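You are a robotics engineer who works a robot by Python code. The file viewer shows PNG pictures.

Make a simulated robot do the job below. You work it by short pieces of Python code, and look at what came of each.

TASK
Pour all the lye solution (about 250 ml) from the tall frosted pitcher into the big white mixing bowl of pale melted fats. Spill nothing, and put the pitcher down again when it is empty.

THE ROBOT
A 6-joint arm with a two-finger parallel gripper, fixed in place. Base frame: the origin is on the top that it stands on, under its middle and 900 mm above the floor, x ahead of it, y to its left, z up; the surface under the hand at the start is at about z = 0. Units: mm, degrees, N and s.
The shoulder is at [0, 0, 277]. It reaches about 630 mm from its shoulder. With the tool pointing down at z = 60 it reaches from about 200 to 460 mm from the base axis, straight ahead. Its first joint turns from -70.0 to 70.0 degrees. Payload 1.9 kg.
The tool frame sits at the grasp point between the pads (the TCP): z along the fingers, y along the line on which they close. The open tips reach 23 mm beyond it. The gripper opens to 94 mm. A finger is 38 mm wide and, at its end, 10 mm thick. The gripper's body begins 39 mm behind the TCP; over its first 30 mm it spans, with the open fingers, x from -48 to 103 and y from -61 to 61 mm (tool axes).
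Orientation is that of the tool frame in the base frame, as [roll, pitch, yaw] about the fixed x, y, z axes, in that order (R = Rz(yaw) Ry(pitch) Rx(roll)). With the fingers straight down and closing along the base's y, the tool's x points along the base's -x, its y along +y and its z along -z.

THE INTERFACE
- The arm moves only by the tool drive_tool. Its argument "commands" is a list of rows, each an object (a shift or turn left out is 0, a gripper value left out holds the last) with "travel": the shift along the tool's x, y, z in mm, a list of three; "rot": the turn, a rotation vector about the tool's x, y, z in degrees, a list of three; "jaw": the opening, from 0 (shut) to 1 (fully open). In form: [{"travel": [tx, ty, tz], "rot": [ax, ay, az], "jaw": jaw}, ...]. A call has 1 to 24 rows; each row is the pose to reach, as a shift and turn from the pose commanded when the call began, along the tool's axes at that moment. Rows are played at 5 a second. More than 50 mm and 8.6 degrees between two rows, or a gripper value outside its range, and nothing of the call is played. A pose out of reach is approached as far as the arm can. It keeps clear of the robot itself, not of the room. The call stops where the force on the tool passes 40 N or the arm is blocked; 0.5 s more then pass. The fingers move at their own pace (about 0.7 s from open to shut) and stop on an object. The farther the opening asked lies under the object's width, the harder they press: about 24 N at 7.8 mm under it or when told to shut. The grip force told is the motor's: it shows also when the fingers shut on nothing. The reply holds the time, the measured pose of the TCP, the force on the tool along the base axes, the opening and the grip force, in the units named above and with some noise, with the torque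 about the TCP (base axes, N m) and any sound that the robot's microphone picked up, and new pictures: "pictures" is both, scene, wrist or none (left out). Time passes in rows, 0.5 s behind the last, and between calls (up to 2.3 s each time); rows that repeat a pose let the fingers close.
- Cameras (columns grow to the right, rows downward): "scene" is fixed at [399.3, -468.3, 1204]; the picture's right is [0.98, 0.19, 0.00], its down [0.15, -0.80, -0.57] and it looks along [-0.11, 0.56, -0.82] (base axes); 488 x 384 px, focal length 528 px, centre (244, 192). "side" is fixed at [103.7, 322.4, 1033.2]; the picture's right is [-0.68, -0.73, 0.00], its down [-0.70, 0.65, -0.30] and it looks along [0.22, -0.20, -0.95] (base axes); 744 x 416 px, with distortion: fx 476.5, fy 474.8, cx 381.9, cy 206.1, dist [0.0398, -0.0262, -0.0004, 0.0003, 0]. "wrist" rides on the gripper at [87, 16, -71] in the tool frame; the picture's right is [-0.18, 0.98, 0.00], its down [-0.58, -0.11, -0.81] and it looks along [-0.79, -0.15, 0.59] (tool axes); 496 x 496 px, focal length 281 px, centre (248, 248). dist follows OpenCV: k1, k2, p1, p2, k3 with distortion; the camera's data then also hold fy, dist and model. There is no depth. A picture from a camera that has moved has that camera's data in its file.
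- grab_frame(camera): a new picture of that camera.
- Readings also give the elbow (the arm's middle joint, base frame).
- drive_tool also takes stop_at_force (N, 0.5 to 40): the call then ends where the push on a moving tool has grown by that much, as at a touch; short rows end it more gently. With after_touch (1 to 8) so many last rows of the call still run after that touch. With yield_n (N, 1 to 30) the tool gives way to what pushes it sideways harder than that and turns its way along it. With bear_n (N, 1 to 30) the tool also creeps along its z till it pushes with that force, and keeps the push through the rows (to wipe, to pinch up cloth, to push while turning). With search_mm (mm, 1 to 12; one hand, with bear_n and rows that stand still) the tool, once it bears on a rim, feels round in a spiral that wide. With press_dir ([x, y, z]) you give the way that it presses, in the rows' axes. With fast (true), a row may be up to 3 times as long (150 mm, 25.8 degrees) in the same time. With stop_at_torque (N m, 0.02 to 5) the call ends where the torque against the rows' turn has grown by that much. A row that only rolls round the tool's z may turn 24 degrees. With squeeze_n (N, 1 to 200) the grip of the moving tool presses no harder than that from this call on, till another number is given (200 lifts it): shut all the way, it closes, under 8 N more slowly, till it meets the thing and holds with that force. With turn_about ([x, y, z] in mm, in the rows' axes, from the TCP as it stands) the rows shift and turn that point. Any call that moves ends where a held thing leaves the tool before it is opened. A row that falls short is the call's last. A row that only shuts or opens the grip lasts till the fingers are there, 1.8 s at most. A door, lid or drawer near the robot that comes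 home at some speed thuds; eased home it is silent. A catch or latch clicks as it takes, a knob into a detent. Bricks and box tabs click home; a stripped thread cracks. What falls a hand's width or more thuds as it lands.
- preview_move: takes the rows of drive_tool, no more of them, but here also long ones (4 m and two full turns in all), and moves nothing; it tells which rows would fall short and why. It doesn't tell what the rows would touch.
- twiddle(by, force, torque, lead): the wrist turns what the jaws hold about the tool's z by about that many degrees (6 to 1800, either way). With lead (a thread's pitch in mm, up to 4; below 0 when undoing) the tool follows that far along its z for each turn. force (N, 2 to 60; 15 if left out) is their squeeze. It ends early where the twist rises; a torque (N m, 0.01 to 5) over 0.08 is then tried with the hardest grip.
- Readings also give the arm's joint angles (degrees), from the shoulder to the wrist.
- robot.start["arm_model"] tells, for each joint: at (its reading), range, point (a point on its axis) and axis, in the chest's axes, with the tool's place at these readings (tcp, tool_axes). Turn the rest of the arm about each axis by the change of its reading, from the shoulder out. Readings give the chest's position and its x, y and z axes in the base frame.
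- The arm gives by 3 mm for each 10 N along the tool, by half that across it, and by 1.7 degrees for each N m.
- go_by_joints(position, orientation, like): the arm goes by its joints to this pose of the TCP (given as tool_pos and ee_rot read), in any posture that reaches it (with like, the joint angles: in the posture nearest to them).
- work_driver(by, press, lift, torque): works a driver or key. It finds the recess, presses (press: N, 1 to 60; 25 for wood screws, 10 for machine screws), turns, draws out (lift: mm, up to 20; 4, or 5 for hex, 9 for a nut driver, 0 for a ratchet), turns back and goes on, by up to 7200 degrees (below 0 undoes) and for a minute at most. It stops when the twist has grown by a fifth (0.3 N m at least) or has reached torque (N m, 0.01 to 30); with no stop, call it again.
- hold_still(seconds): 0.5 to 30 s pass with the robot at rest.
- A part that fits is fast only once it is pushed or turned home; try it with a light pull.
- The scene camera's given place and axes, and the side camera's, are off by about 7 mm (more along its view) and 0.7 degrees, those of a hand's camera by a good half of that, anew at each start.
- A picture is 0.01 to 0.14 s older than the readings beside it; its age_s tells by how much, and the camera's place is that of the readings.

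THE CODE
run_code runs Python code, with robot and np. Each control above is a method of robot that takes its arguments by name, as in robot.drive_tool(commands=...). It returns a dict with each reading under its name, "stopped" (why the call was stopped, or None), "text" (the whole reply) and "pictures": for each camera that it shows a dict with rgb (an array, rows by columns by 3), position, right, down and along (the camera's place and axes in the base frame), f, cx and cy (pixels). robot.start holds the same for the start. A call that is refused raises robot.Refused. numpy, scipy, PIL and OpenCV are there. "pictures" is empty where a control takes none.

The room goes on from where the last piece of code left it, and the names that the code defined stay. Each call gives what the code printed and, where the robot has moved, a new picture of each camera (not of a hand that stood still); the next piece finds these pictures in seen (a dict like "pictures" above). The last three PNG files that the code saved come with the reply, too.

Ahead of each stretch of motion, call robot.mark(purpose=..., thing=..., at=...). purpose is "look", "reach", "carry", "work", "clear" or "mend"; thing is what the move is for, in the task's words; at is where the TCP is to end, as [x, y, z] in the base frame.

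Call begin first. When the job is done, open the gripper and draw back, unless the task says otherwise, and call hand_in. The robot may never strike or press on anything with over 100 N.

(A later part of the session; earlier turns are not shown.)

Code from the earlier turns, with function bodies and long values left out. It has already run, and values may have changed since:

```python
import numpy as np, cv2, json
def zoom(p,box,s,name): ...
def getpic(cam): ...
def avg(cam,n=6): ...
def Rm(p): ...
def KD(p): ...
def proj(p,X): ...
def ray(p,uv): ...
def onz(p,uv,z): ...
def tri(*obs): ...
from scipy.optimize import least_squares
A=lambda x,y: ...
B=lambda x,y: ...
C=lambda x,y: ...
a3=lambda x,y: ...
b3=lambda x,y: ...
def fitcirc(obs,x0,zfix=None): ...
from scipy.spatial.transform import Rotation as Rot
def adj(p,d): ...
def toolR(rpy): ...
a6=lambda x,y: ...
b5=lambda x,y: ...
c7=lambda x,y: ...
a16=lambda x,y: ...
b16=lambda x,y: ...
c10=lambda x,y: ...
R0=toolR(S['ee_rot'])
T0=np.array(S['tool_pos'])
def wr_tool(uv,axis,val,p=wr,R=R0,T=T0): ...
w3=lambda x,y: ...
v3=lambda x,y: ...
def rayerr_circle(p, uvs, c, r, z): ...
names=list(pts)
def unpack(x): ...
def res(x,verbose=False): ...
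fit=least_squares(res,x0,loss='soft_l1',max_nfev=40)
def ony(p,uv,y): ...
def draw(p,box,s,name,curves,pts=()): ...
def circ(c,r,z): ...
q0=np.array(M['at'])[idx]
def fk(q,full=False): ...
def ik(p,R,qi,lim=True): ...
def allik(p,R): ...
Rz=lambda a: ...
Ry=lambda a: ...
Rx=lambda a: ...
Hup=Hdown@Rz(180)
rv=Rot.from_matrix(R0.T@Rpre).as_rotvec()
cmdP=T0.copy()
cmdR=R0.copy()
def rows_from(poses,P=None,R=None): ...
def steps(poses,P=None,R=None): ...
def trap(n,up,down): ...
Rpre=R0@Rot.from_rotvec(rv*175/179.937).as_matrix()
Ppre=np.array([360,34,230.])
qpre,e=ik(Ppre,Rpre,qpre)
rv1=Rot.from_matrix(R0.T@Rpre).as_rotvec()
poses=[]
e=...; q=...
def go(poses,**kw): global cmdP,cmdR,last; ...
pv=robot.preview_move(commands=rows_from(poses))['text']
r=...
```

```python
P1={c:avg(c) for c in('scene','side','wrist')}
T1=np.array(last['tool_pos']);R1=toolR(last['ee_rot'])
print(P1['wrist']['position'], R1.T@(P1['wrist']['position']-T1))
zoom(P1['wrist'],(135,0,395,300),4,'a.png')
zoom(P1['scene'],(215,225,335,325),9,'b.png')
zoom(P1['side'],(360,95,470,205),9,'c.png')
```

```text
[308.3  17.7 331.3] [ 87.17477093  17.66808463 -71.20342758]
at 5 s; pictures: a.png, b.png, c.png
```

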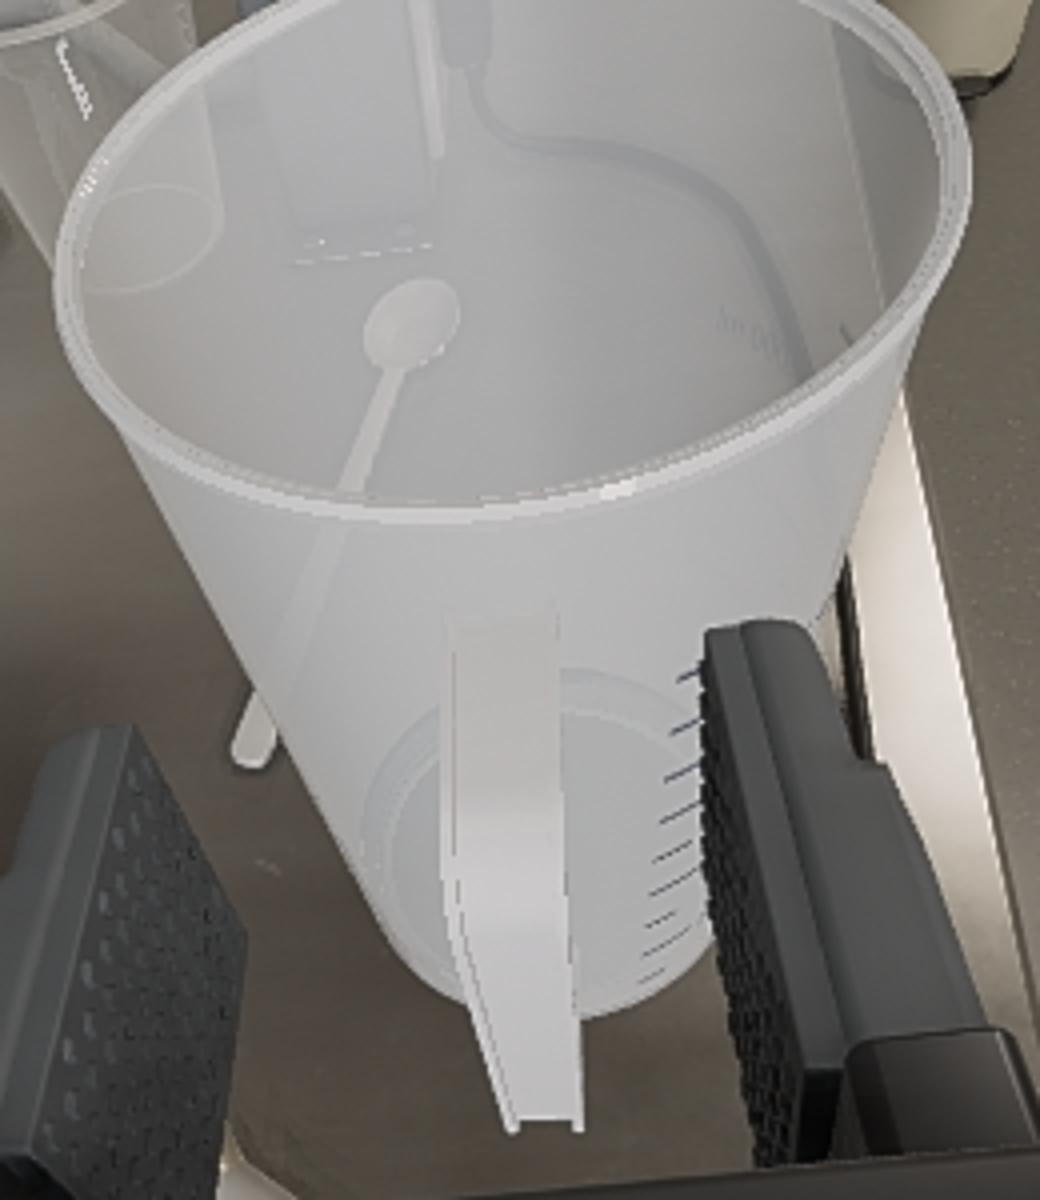

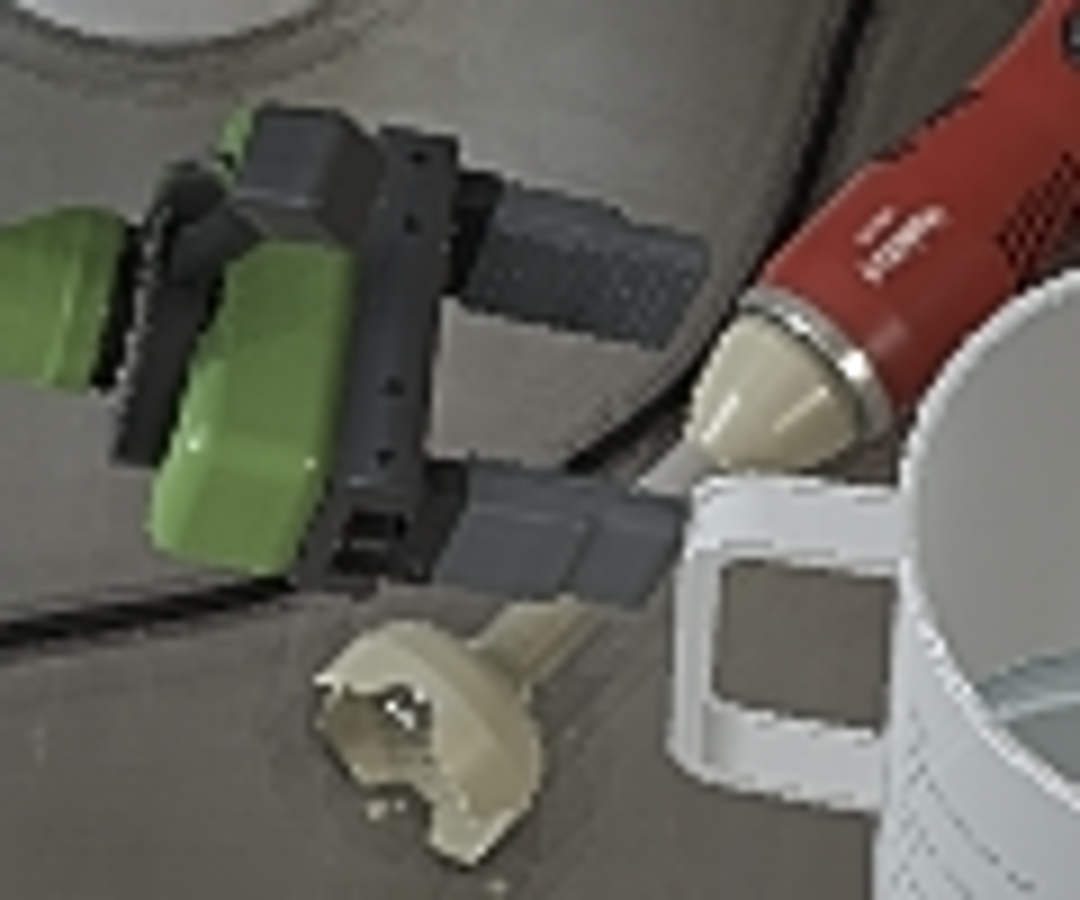

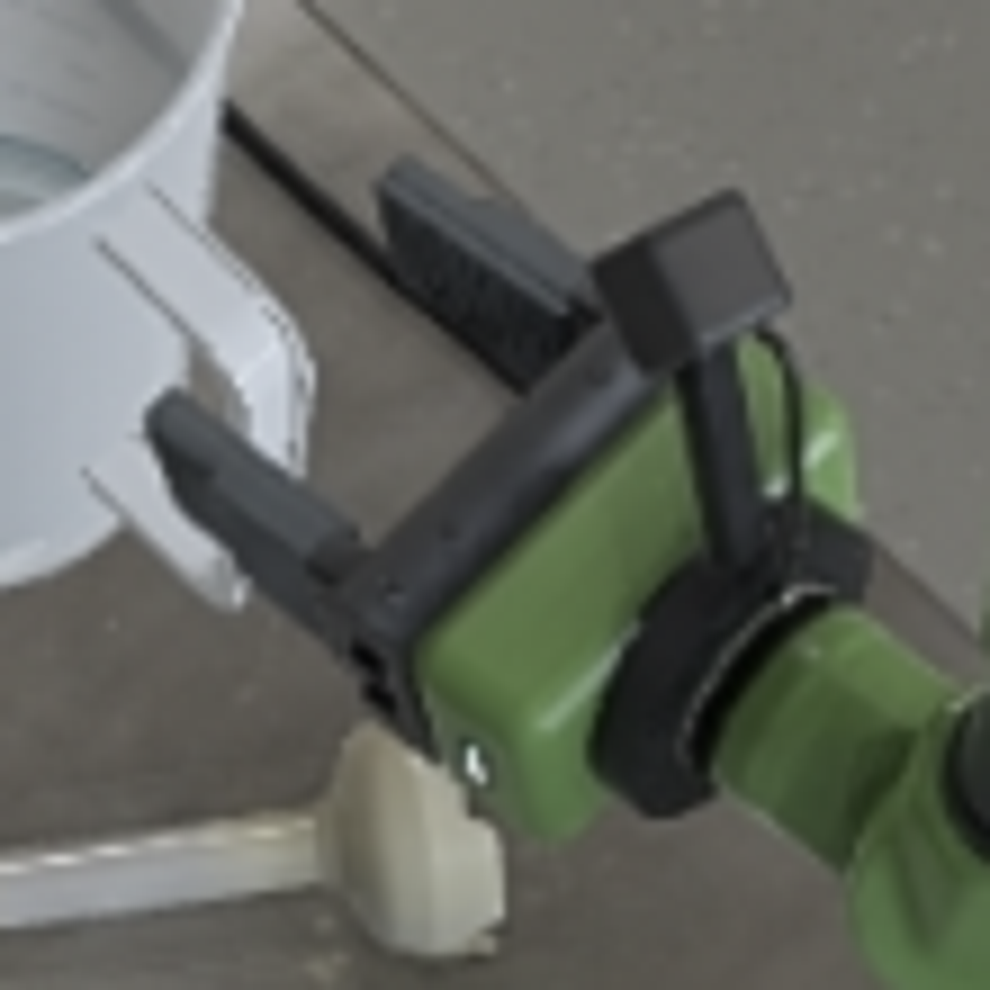

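```python
d4=lambda x,y:np.array([135+x/4,y/4]); e9=lambda x,y:np.array([215+x/9,225+y/9]); f9=lambda x,y:np.array([360+x/9,95+y/9])
wr1=P1['wrist']
def wradj(p,Rt,d): # d given in base axes at the start pose
    Q=Rt@R0.T; return adj(p,np.r_[Q@d[:3],Q@d[3:]])
rim_w1=[d4(*q) for q in[(235,2),(130,108),(70,205),(53,285),(75,365),(125,435),(230,495),(330,520),(440,524),(560,513),(700,472),(830,395),(920,305),(965,220),(971,150),(950,75),(895,5)]]
base_w1=[d4(*q) for q in[(395,950),(425,985),(460,1003),(590,1018),(650,997),(700,955)]]
def res2(x,verbose=False):
    r0=res(x[:-9]); cams,g,X=unpack(x[:-9]); w=wradj(wr1,R1,x[12:18]); r={}
    hy,hw,hyaw,zt,ut,ub,zb,uo,dz=x[-9:]
    r['rim1']=rayerr_circle(w,rim_w1,g[:2],g[2],g[3]+dz)/.8
    r['dz']=np.array([(dz+1)/1.])
    r['base1']=rayerr_circle(w,base_w1,g[:2],g[4],2)/.8
    r['p']=np.r_[proj(w,X[names.index('btn')])[0]-[84,217.5],proj(w,X[names.index('spoon')])[0]-d4(412,325),proj(w,X[names.index('spend')])[0]-d4(250,768),proj(w,X[names.index('cap')])[0]-[41,66]]/1.2
    h=29.1
    r['f']=np.r_[proj(cams['sc'],T1+R1@[g[12],-h,g[13]])[0]-e9(708,252),proj(cams['sc'],T1+R1@[-g[12],-h,g[13]])[0]-e9(664,349),proj(cams['sc'],T1+R1@[-g[12],h+9,g[13]])[0]-e9(635,608),
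       proj(cams['sd'],T1+R1@[g[12],h,g[13]])[0]-f9(375,185),proj(cams['sd'],T1+R1@[g[12],-h,g[13]])[0]-f9(175,388)]/.7
    r['pads']=np.r_[proj(w,T1+R1@[g[12],-h,g[13]])[0]-d4(133,726),proj(w,T1+R1@[-g[12],-h,g[13]])[0]-d4(248,935),proj(w,T1+R1@[g[12],h,g[13]])[0]-d4(706,631)]/1.5
    Hh=lambda u,v,z:np.r_[g[:2],0]+Rz(hyaw)@[-u,v+hy,z]
    r['h']=np.r_[proj(w,Hh(ut,hw,zt))[0]-d4(446,612),proj(w,Hh(ut,-hw,zt))[0]-d4(558,600),proj(w,Hh(uo,hw,zb))[0]-d4(509,1132),proj(w,Hh(uo,-hw,zb))[0]-d4(584,1130),
        proj(cams['sd'],Hh(ut,hw,zt))[0]-b16(170,265),proj(cams['sd'],Hh(ut,-hw,zt))[0]-b16(265,168),proj(cams['sc'],Hh(ut,hw,zt))[0]-a16(560,232),proj(cams['sd'],Hh(uo,hw,zb))[0]-b16(428,920),proj(cams['sc'],Hh(uo,-hw,zb))[0]-a16(160,710),hy/.3,(ub-65)]/1.
    if verbose:
        for k,v in r.items(): print(k,v.round(1))
    return np.concatenate([r0]+list(r.values()))
fit2=least_squares(res2,np.r_[fit.x,0,10,0,197,73,65,66,120,-1],loss='soft_l1',max_nfev=30)
cams,g,X=unpack(fit2.x[:-9]); res2(fit2.x,True)
print(fit2.x[:18].reshape(3,6).round(2)); print(g.round(1)); print(fit2.x[-9:].round(1)); print(X[names.index('spout')])
D=fit2.x[:18].reshape(3,6); SC,SD=cams['sc'],cams['sd']; W1=wradj(wr1,R1,D[2])
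for q in [(446,612),(558,600),(441,800),(563,800)]: print(onz(W1,d4(*q),fit2.x[-6]).round(1))
```

```text
rim1 [ 7.6  0.8 -1.  -1.  -1.7  0.3  0.9  1.2  0.5  1.   0.9 -0.8 -1.5 -0.8
 -0.6  1.   3.3]
dz [-0.]
base1 [ 0.3  0.9 -0.1 -0.2  0.1 -0.4]
p [ 0.1  0.8  0.1  0.4 -0.4 -0.9 -0.5  0.5]
f [-0.3  3.1  0.2 -0.1  1.8 -1.2 -0.4  1.3  0.2  0. ]
pads [-0.8 -0.3 -0.7  0.5 -4.1  0.7]
h [-0.5 -0.2 -0.1  0.5  0.5  0.   0.1  0.1  0.3 -0.7  1.2 -0.3  0.9  0.6
 -0.5  0.1 -0.  -0.5  0.   0. ]
[[-1.290e+00 -6.790e+00  1.254e+01  2.700e-01  1.220e+00 -3.800e-01]
 [ 4.300e+00 -1.920e+00 -1.170e+00 -2.900e-01  1.900e-01  6.000e-02]
 [-2.790e+00  1.300e+00  4.000e-02  3.900e-01  1.000e-02 -1.400e-01]]
[510.2  29.1  76.6 219.7  62.7 198.5 319.6 132.8 126.5  92.4  57.1  89.7
  18.3  22.9   7.9   5. ]
[  0.    9.    0.2 198.2  73.3  65.   69.4 119.4  -1. ]
[598.6164474   30.3332589  218.16639555]
[[436.7  37.5 198.2]]
[[437.3  19.8 198.2]]
[[401.3  37.5 198.2]]
[[400.1  19.8 198.2]]
at 5 s; pictures: none, as the robot has not moved
```

```python
from scipy.spatial.transform import Slerp
G=np.array([409.,29.3,181.]); Rg=Rz(0.4)@Hup
sl=Slerp([0,1],Rot.from_matrix([cmdR,Rg])); Pa=cmdP.copy(); Pc=np.array([382,29.5,184.])
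poses=[];q=qpre.copy()
for s in trap(9,2,4):
    p=(1-s)**2*Pa+2*s*(1-s)*Pc+s*s*G; R=sl(min(1,s*1.08)).as_matrix(); q,e=ik(p,R,q)
    poses.append((p,R,0.62-0.22*s)); print(p.round(0),q.round(0),round(e,1))
poses+= [(G,Rg,0.4),(G,Rg,0.0),(G,Rg,0.0)]
pv=robot.preview_move(commands=rows_from(poses))['text']; print(pv)
if 'every row is in reach' in pv:
    robot.mark(purpose='reach',thing='handle of the tall frosted pitcher',at=G.tolist())
    r=go(poses)
```

```text
[363.  33. 225.] [ -7.  39. 142. 155.  96. -32.] 0.0
[368.  33. 216.] [ -7.  43. 141. 153. 101. -34.] 0.0
[375.  31. 204.] [ -7.  48. 138. 150. 107. -36.] 0.0
[383.  31. 195.] [ -7.  52. 135. 149. 112. -37.] 0.0
[392.  30. 188.] [ -7.  56. 131. 147. 115. -38.] 0.0
[398.  30. 184.] [ -7.  58. 128. 147. 116. -39.] 0.0
[404.  29. 182.] [ -7.  59. 126. 147. 117. -39.] 0.0
[407.  29. 181.] [ -7.  60. 125. 147. 117. -39.] 0.0
[409.  29. 181.] [ -7.  60. 125. 148. 116. -38.] 0.0
every row is in reach
t: 8.3
tool_pos: [410.0, 29.2, 182.5]
ee_rot: [38.6, -89.9, 141.7]
ft_force: [0.1, 0.1, -0.3]
mean force: [-0.28, -0.13, -0.03]
torque: [0.03, 0.01, 0.06]
opening: 17.6
gripper_force: 23.7
joint angles: [-6.5, 59.8, 0.0, 124.5, 147.5, 115.8, -38.2]
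elbow: [231.1, 26.9, 383.6]
joints allow a turn about the tool's z of: [210.0, -130.0]
chest position: [-0.3, 0.9, 276.8]
chest axes: [[1.0, 0.0, 0.0], [0.0, 1.0, 0.0], [0.0, 0.0, 1.0]]
cmd [409.   29.3 181. ] rot err [-0.06 -0.08 -0.1 ]
at 8 s; pictures: scene, wrist, side
```

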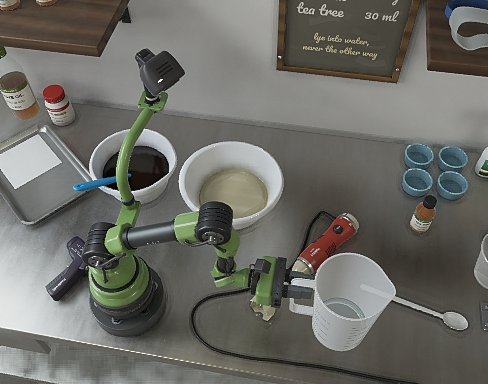

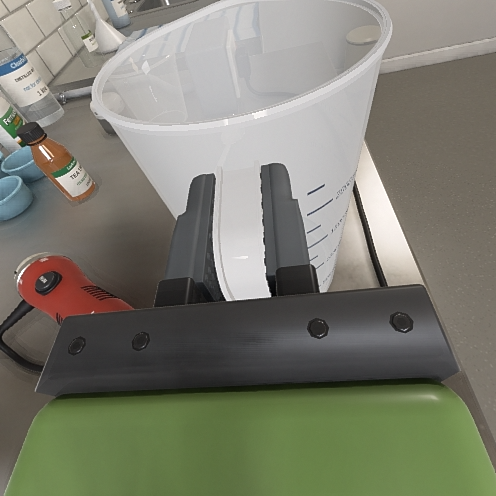

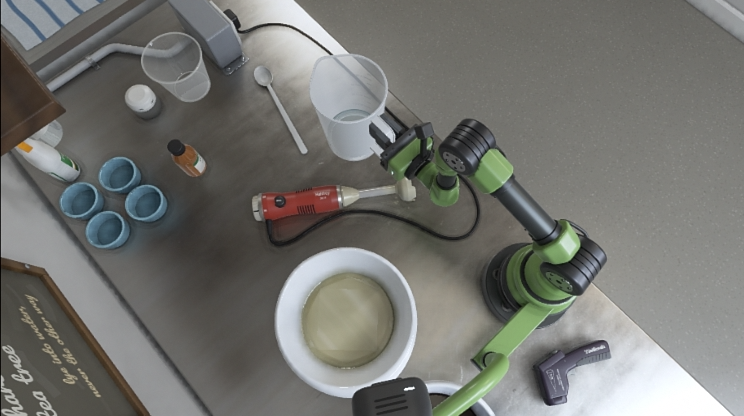

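```python
P2={c:avg(c,4) for c in('scene','side','wrist')}
T2=np.array(last['tool_pos']);R2=toolR(last['ee_rot'])
zoom(P2['wrist'],(80,0,400,320),3.5,'a.png')
PB=np.array([509.,29.3,0]); LIP=np.array([597.,30,217.]); BC=np.array([198.,319.5])
# pitcher cloud (as it stands now, base frame)
cl=[]
for w in np.linspace(0,219,23):
    for a in np.radians(np.arange(0,360,10)):
        rr=62.7+(74-62.7)*w/219+(2.5 if w>212 else 0); aa=(a+np.pi)%(2*np.pi)-np.pi
        rr+=13*max(0,1-abs(aa)/0.7)*np.clip((w-120)/99,0,1)
        cl.append(PB+[rr*np.cos(a),rr*np.sin(a),w])
cl=np.array(cl)
def segd(X,a,b):
    t=np.clip((X-a)@(b-a)/((b-a)@(b-a)),0,1); return np.linalg.norm(X-a-t[:,None]*(b-a),axis=1)
def clear(p,R,q,Rref=None,Gref=None):
    Rref=Rg if Rref is None else Rref; Gref=G if Gref is None else Gref
    Xc=p+(cl-Gref)@(R@Rref.T).T
    rz=np.c_[np.linalg.norm(Xc[:,:2]-BC,axis=1),Xc[:,2]]
    bowl=min(segd(rz,np.array([85,0.]),np.array([127,121.])).min()-6, 999)
    ps=fk(q,True)[2]
    rob=min(segd(Xc,np.array([0,0,0.]),np.array([0,0,277.])).min()-75,segd(Xc,ps[1],ps[2]).min()-50,segd(Xc,ps[2],ps[4]).min()-45)
    hand=np.array([p+R@v for v in([87,16,-71],[0,50,-60],[0,-50,-60],[0,0,-167],[0,0,0])])
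    head=segd(np.r_[Xc,hand],np.array([30,320,420.]),np.array([55,370,420.])).min()-55
    bl=min(segd(Xc,np.array([320,50,30.]),np.array([510,295,30.])).min()-32,999)
    return dict(bowl=round(bowl),rob=round(rob),head=round(head),blend=round(bl),zmin=round(Xc[:,2].min()))
def pose_lip(L,psi,phi):
    Q=Rz(psi)@Ry(phi); return np.array(L)+Q@(G-LIP),Q@Rg
PSI=100; dv=np.array([np.cos(np.radians(PSI)),np.sin(np.radians(PSI))])
q=np.array([-33,2,106,-1,73,95.])
for phi,back,z in[(45,60,240),(55,48,208),(62,42,190),(70,38,172),(80,36,158),(90,34,150),(100,30,148),(106,28,148)]:
    p,R=pose_lip(np.r_[BC-back*dv,z],PSI,phi); q,e=ik(p,R,q); print(phi,p.round(0),q.round(0),round(e,1),clear(p,R,q))
# volume that stays in at a tilt
uu,vv,ww=np.meshgrid(np.arange(-74,90,1.5),np.arange(-74,75,1.5),np.arange(3,217,1.5),indexing='ij')
ang=np.abs(np.arctan2(vv,uu)); ins=np.hypot(uu,vv)<60.5+11.3*ww/219+13*np.clip(1-ang/0.7,0,1)*np.clip((ww-120)/99,0,1)
U,Wz=uu[ins],ww[ins]
for phi in(55,60,65,68,70,72,75,78,80,83,86,88):
    c,s=np.cos(np.radians(phi)),np.sin(np.radians(phi)); print(phi,round(((Wz*c-U*s)<(217*c-84.5*s)).sum()*1.5**3/1000),end='; ')
```

```text
45 [237. 105. 347.] [  3.   9. 106.  14.  98.  34.] 0.0 {'bowl': 52, 'rob': 113, 'head': 155, 'blend': 69, 'zmin': 104}
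55 [231. 137. 341.] [-10.   7. 105.  12.  87.  52.] 0.0 {'bowl': 40, 'rob': 113, 'head': 151, 'blend': 68, 'zmin': 104}
62 [227. 160. 339.] [-19.   7. 102.   6.  82.  65.] 0.0 {'bowl': 35, 'rob': 113, 'head': 146, 'blend': 72, 'zmin': 110}
70 [222. 186. 336.] [-29.   9.  97.  -3.  81.  79.] 0.0 {'bowl': 31, 'rob': 114, 'head': 141, 'blend': 81, 'zmin': 122}
80 [217. 217. 337.] [-40.  15.  87. -16.  87.  92.] 0.0 {'bowl': 33, 'rob': 114, 'head': 128, 'blend': 101, 'zmin': 145}
90 [211. 251. 338.] [-50.  23.  73. -31. 101.  99.] 0.0 {'bowl': 41, 'rob': 116, 'head': 100, 'blend': 130, 'zmin': 148}
100 [204. 287. 339.] [-58.  37.  50. -51. 125.  93.] 0.0 {'bowl': 54, 'rob': 105, 'head': 71, 'blend': 165, 'zmin': 146}
106 [201. 309. 339.] [-61.  51.  23. -85. 164.  63.] 0.5 {'bowl': 64, 'rob': 69, 'head': 55, 'blend': 187, 'zmin': 146}
55 1244; 60 938; 65 645; 68 485; 70 386; 72 296; 75 176; 78 80; 80 34; 83 1; 86 0; 88 0;
at 8 s; pictures: a.png
```

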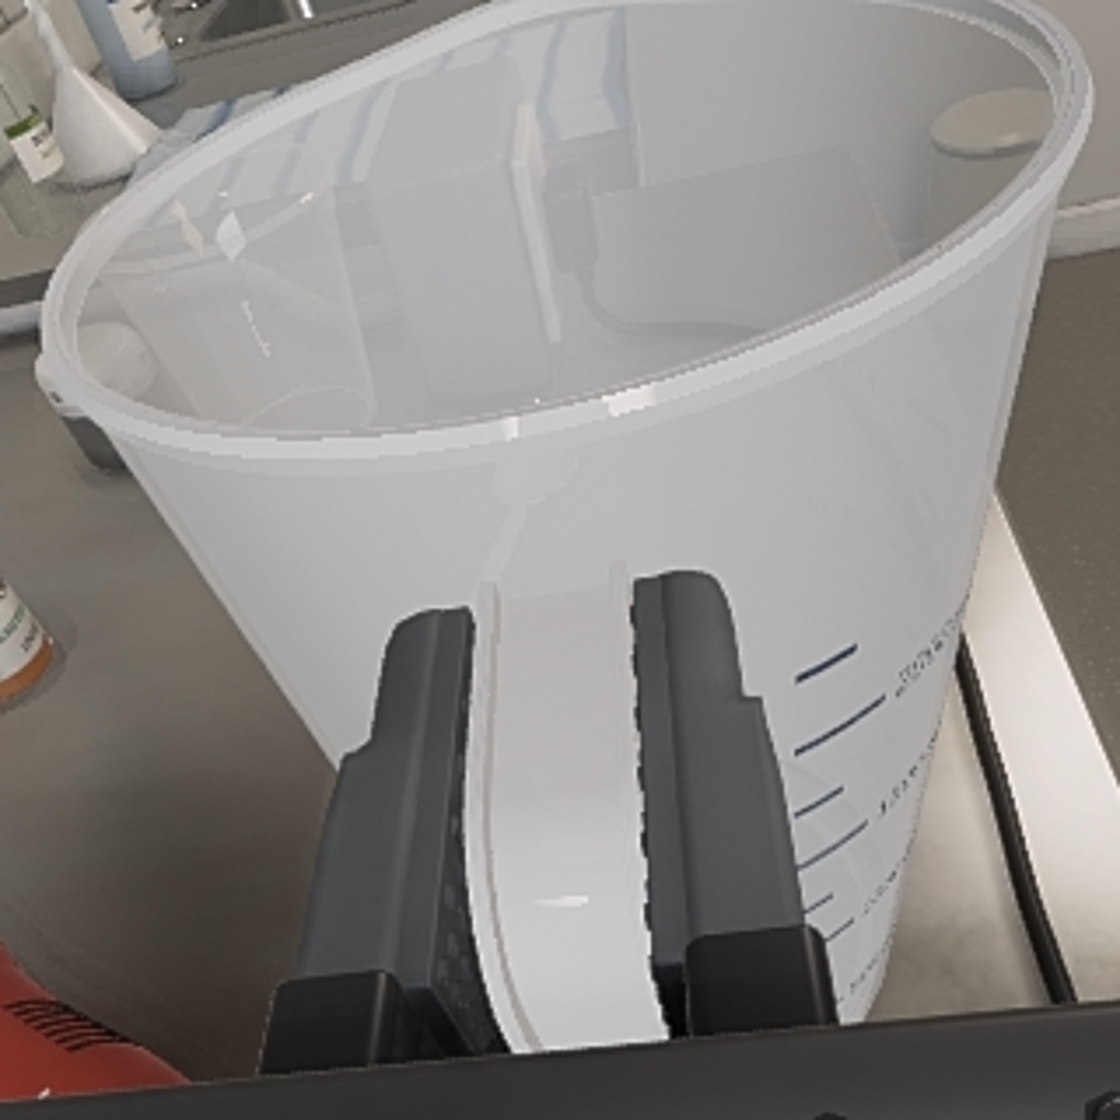

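```python
Pl=G+[-6,0,80]
poses=[(G+np.array([-6*s*s,0,80*s]),Rg) for s in trap(8,4,3)]
robot.mark(purpose='carry',thing='tall frosted pitcher of lye solution',at=Pl.tolist())
r=go(poses)
P3={c:avg(c,4) for c in('scene','side','wrist')}
a=P2['wrist']['rgb'].astype(float);b=P3['wrist']['rgb'].astype(float)
zoom(np.hstack([P2['wrist']['rgb'][:320,70:410],P3['wrist']['rgb'][:320,70:410]]),(0,0,680,320),2.5,'a.png')
zoom(P3['scene'],(240,200,420,360),6,'b.png')
```

```text
t: 10.8
tool_pos: [404.2, 28.0, 261.5]
ee_rot: [-171.1, -89.9, -8.7]
ft_force: [-1.4, 0.0, -5.2]
torque: [0.0, 0.46, 0.0]
opening: 17.6
gripper_force: 23.9
joint angles: [-6.6, 40.0, 0.0, 131.7, 156.3, 98.0, -30.8]
elbow: [183.5, 20.7, 458.4]
joints allow a turn about the tool's z of: [200.0, -140.0]
chest position: [-0.3, 0.9, 276.8]
chest axes: [[1.0, 0.0, -0.0001], [0.0, 1.0, 0.0], [0.0001, 0.0, 1.0]]
cmd [403.   29.3 261. ] rot err [ 0.01  0.1  -0.2 ]
at 11 s; pictures: scene, wrist, side, a.png, b.png
```

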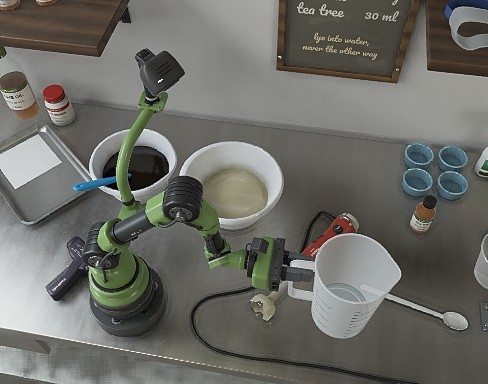

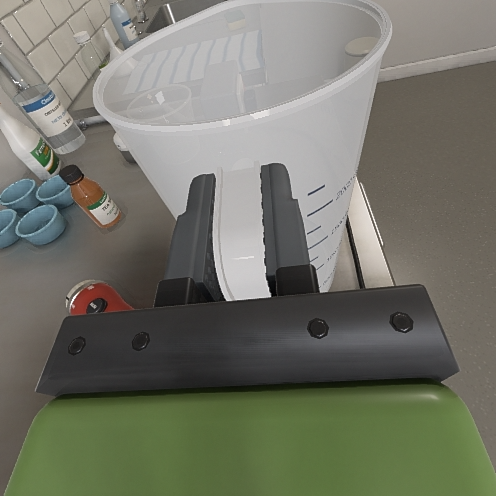

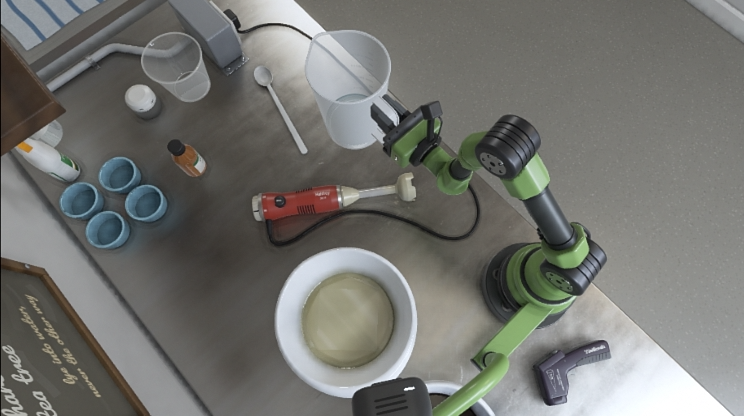

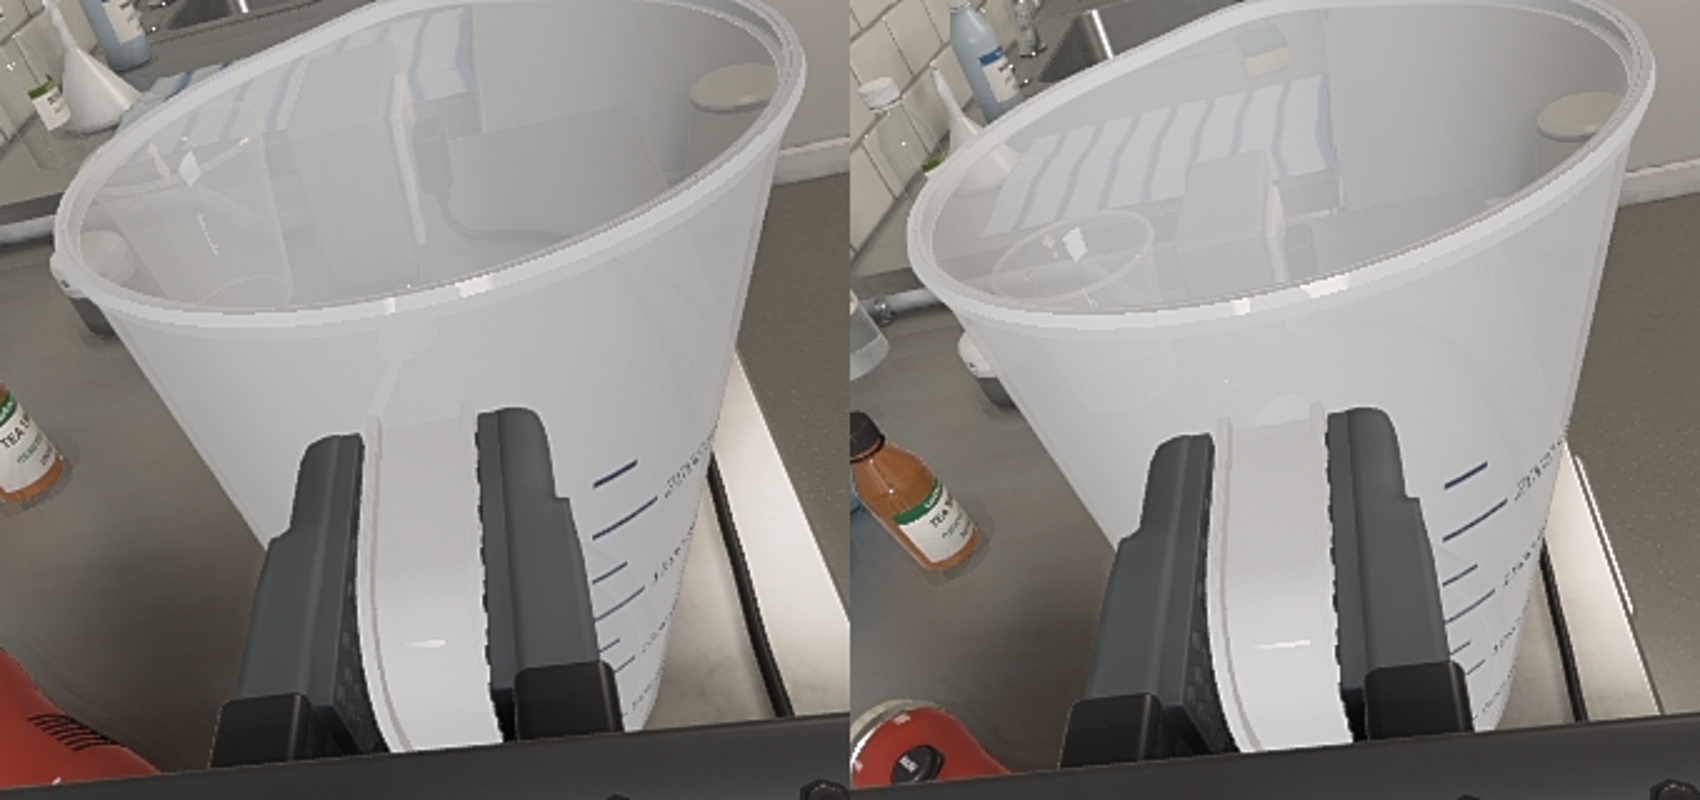

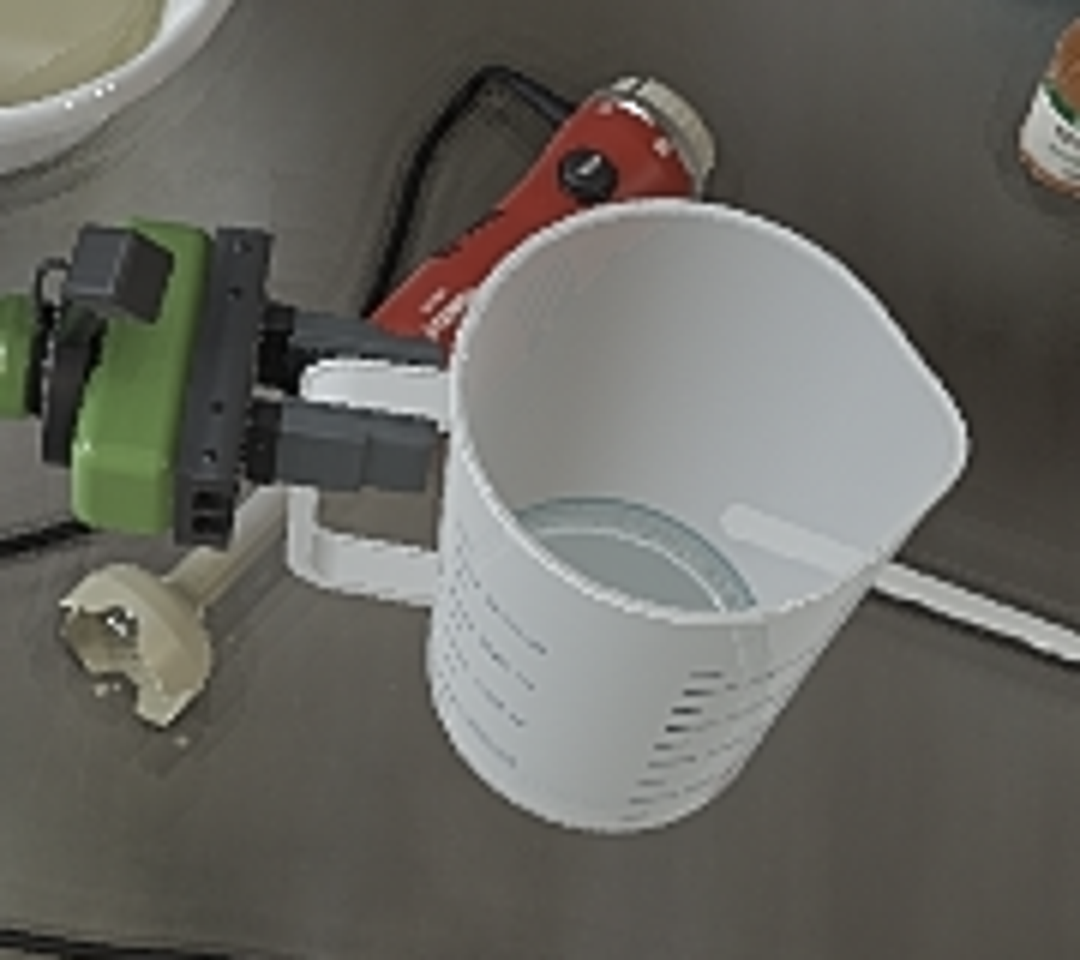

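```python
PSI=104; dv=np.array([np.cos(np.radians(PSI)),np.sin(np.radians(PSI))])
sm=lambda s:np.clip(s,0,1)**2*(3-2*np.clip(s,0,1))
Pe,Re=pose_lip(np.r_[BC-48*dv,212],PSI,54)
def carry(s,Pa=Pl,Pe=Pe,phie=54):
    psi=PSI*(0.35*s+0.65*np.sin(np.pi/2*min(1,s/0.85))); phi=phie*np.clip((s-0.25)/0.75,0,1)**1.9
    Pc=np.array([262,10,345.]); p=(1-s)**2*Pa+2*s*(1-s)*Pc+s*s*Pe
    return p,Rz(psi)@Ry(phi)@Rg,psi,phi
poses=[];q=np.array([-6.6,40,131.7,156.3,98,-30.8])
tt=(np.arange(24)+1)/24.5; ss=sm(tt)/sm(tt[-1])
for s in ss:
    p,R,psi,phi=carry(s); q,e=ik(p,R,q); L=p+R@Rg.T@(LIP-G); poses.append((p,R))
    print(round(s,2),p.round(0),round(psi),round(phi),'lip',L.round(0),round(np.linalg.norm(L[:2]-BC)),q.round(0),round(e,1),clear(p,R,q))
print(steps(poses).T)
q=np.array([-33,2,106,-1,73,95.])
for phi,back,z in[(62,44,188),(70,40,168),(80,38,153),(90,38,143),(97,40,140),(102,42,140),(104,42,140)]:
    p,R=pose_lip(np.r_[BC-back*dv,z],PSI,phi); q,e=ik(p,R,q); print(phi,p.round(0),q.round(0),round(e,1),clear(p,R,q))
```

```text
0.0 [402.  29. 262.] 1 0 lip [590.  32. 298.] 486 [ -6.  40. 132. 155.  99. -31.] 0.0 {'bowl': 221, 'rob': 149, 'head': 337, 'blend': 74, 'zmin': 81}
0.02 [398.  29. 264.] 3 0 lip [585.  39. 300.] 478 [ -5.  39. 133. 151.  99. -31.] 0.0 {'bowl': 216, 'rob': 149, 'head': 339, 'blend': 70, 'zmin': 83}
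0.04 [392.  28. 268.] 7 0 lip [578.  50. 304.] 466 [ -2.  38. 135. 144. 100. -30.] 0.0 {'bowl': 207, 'rob': 149, 'head': 344, 'blend': 65, 'zmin': 87}
0.07 [384.  27. 273.] 11 0 lip [568.  65. 309.] 449 [  2.  36. 137. 135. 100. -29.] 0.0 {'bowl': 196, 'rob': 149, 'head': 351, 'blend': 59, 'zmin': 92}
0.11 [374.  27. 278.] 17 0 lip [553.  84. 314.] 426 [  6.  34. 138. 125. 100. -28.] 0.0 {'bowl': 181, 'rob': 149, 'head': 349, 'blend': 53, 'zmin': 97}
0.15 [363.  27. 284.] 24 0 lip [535. 104. 320.] 400 [ 11.  33. 138. 113.  99. -25.] 0.0 {'bowl': 163, 'rob': 149, 'head': 344, 'blend': 48, 'zmin': 103}
0.2 [352.  27. 291.] 31 0 lip [512. 126. 327.] 369 [ 16.  31. 137. 101.  99. -22.] 0.0 {'bowl': 142, 'rob': 149, 'head': 340, 'blend': 49, 'zmin': 110}
0.25 [340.  29. 298.] 39 0 lip [485. 149. 334.] 334 [ 20.  30. 135.  89.  99. -18.] 0.0 {'bowl': 120, 'rob': 149, 'head': 327, 'blend': 55, 'zmin': 117}
0.31 [328.  31. 304.] 47 0 lip [455. 170. 339.] 297 [ 23.  29. 132.  77. 101. -14.] 0.0 {'bowl': 97, 'rob': 149, 'head': 302, 'blend': 60, 'zmin': 122}
0.36 [317.  35. 311.] 55 2 lip [423. 191. 342.] 260 [ 25.  28. 129.  66. 103.  -9.] 0.0 {'bowl': 74, 'rob': 149, 'head': 276, 'blend': 64, 'zmin': 126}
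0.42 [306.  39. 317.] 63 3 lip [391. 209. 342.] 222 [ 25.  27. 125.  56. 105.  -5.] 0.0 {'bowl': 54, 'rob': 148, 'head': 250, 'blend': 65, 'zmin': 127}
0.49 [295.  45. 322.] 70 6 lip [358. 225. 339.] 186 [ 25.  26. 121.  48. 107.  -2.] 0.0 {'bowl': 39, 'rob': 147, 'head': 226, 'blend': 66, 'zmin': 125}
0.55 [286.  52. 327.] 77 9 lip [328. 239. 332.] 153 [ 24.  25. 118.  41. 108.   2.] 0.0 {'bowl': 30, 'rob': 147, 'head': 204, 'blend': 68, 'zmin': 122}
0.61 [277.  60. 331.] 83 13 lip [300. 250. 323.] 123 [ 21.  23. 115.  35. 109.   5.] 0.0 {'bowl': 25, 'rob': 146, 'head': 186, 'blend': 70, 'zmin': 118}
0.67 [270.  69. 335.] 88 18 lip [276. 259. 312.] 99 [ 19.  22. 112.  31. 109.   9.] 0.0 {'bowl': 25, 'rob': 146, 'head': 171, 'blend': 71, 'zmin': 113}
0.72 [263.  78. 337.] 92 23 lip [256. 266. 299.] 79 [ 16.  20. 110.  27. 108.  13.] 0.0 {'bowl': 27, 'rob': 144, 'head': 161, 'blend': 72, 'zmin': 108}
0.78 [258.  88. 340.] 95 28 lip [241. 270. 284.] 65 [ 12.  18. 108.  24. 106.  17.] 0.0 {'bowl': 30, 'rob': 137, 'head': 155, 'blend': 71, 'zmin': 104}
0.83 [254.  98. 341.] 98 33 lip [230. 274. 269.] 56 [  9.  16. 107.  22. 103.  23.] 0.0 {'bowl': 34, 'rob': 132, 'head': 152, 'blend': 70, 'zmin': 101}
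0.87 [251. 107. 342.] 99 38 lip [222. 276. 255.] 50 [  5.  14. 105.  20. 100.  28.] 0.0 {'bowl': 36, 'rob': 129, 'head': 153, 'blend': 69, 'zmin': 99}
0.91 [248. 116. 343.] 101 43 lip [217. 276. 242.] 47 [  1.  13. 104.  17.  97.  34.] 0.0 {'bowl': 38, 'rob': 129, 'head': 153, 'blend': 67, 'zmin': 99}
0.95 [246. 124. 343.] 102 47 lip [213. 276. 230.] 47 [ -3.  12. 102.  15.  95.  38.] 0.0 {'bowl': 40, 'rob': 129, 'head': 155, 'blend': 66, 'zmin': 100}
0.97 [245. 131. 343.] 103 50 lip [211. 275. 221.] 47 [ -6.  11. 101.  12.  93.  42.] 0.0 {'bowl': 41, 'rob': 130, 'head': 156, 'blend': 65, 'zmin': 102}
0.99 [244. 135. 343.] 104 53 lip [210. 274. 215.] 48 [ -8.  11. 100.  11.  92.  45.] 0.0 {'bowl': 41, 'rob': 131, 'head': 157, 'blend': 64, 'zmin': 104}
1.0 [244. 138. 343.] 104 54 lip [210. 273. 212.] 48 [-9. 11. 99. 10. 92. 47.] 0.0 {'bowl': 41, 'rob': 131, 'head': 157, 'blend': 64, 'zmin': 105}
[[ 1.6  4.6  7.2  9.4 11.1 12.3 13.2 13.7 13.8 13.7 13.4 13.1 12.7 12.3
  12.  11.7 11.3 10.8 10.2  9.3  8.   6.5  4.6  2.5]
 [ 0.8  2.3  3.6  4.8  5.9  6.7  7.4  7.8  8.1  8.1  8.   7.8  7.4  7.1
   6.7  6.4  6.   5.7  5.3  5.   4.4  3.6  2.5  1.3]]
62 [238. 160. 337.] [-18.  11.  98.   5.  86.  60.] 0.0 {'bowl': 34, 'rob': 131, 'head': 155, 'blend': 65, 'zmin': 108}
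70 [232. 186. 332.] [-28.  12.  94.  -3.  83.  73.] 0.0 {'bowl': 27, 'rob': 131, 'head': 150, 'blend': 71, 'zmin': 118}
80 [224. 217. 332.] [-39.  17.  86. -16.  88.  87.] 0.0 {'bowl': 28, 'rob': 132, 'head': 130, 'blend': 91, 'zmin': 140}
90 [217. 248. 331.] [-49.  24.  74. -30.  99.  94.] 0.0 {'bowl': 33, 'rob': 133, 'head': 106, 'blend': 118, 'zmin': 141}
97 [211. 268. 331.] [-54.  31.  63. -41. 111.  95.] 0.0 {'bowl': 39, 'rob': 133, 'head': 91, 'blend': 140, 'zmin': 138}
102 [208. 283. 331.] [-58.  36.  53. -51. 122.  91.] 0.0 {'bowl': 45, 'rob': 120, 'head': 78, 'blend': 158, 'zmin': 138}
104 [206. 289. 331.] [-59.  39.  48. -56. 128.  88.] 0.0 {'bowl': 48, 'rob': 112, 'head': 73, 'blend': 165, 'zmin': 138}
at 11 s; pictures: none, as the robot has not moved
```

```python
carry_poses=poses
pv=robot.preview_move(commands=rows_from(poses))['text']; print(pv)
if 'every row is in reach' in pv:
    robot.mark(purpose='carry',thing='tall frosted pitcher of lye solution',at=poses[-1][0].round(1).tolist())
    r=go(poses)
    P4={c:avg(c,4) for c in('scene','side','wrist')}
    def held(r):
        p=np.array(r['tool_pos']);R=toolR(r['ee_rot']); return lambda X:p+(np.atleast_2d(X)-T2)@(R@R2.T).T
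    def show(Pn,r):
        f=held(r); cur=[f(circ(PB[:2],76.5,219)),f(circ(PB[:2],62.7,2)),circ(BC,132.8,126.5)]; L=f(LIP)[0]
        draw(adj(Pn['scene'],D[0]),(160,90,340,270),6,'a.png',cur,[L,[L[0],L[1],57]])
        draw(adj(Pn['side'],D[1]),(260,170,470,410),5,'b.png',cur,[L,[L[0],L[1],57]])
        print('lip',L.round(1))
    show(P4,r)
```

```text
every row is in reach
t: 16.1
tool_pos: [243.2, 137.3, 344.2]
ee_rot: [179.9, -36.2, 104.1]
ft_force: [0.1, 0.4, -5.3]
torque: [0.15, 0.05, 0.02]
opening: 17.6
gripper_force: 24.2
joint angles: [-8.7, 10.8, 0.0, 99.2, 9.9, 91.9, 46.3]
elbow: [70.6, 10.9, 524.7]
joints allow a turn about the tool's z of: [120.0, -210.0]
chest position: [-0.3, 0.9, 276.8]
chest axes: [[1.0, 0.0, 0.0], [0.0, 1.0, 0.0], [0.0, 0.0, 1.0]]
cmd [244.1 137.6 342.9] rot err [ 0.29 -0.34 -0.19]
lip [210.1 271.4 213.5]
at 16 s; pictures: scene, wrist, side, a.png, b.png
```

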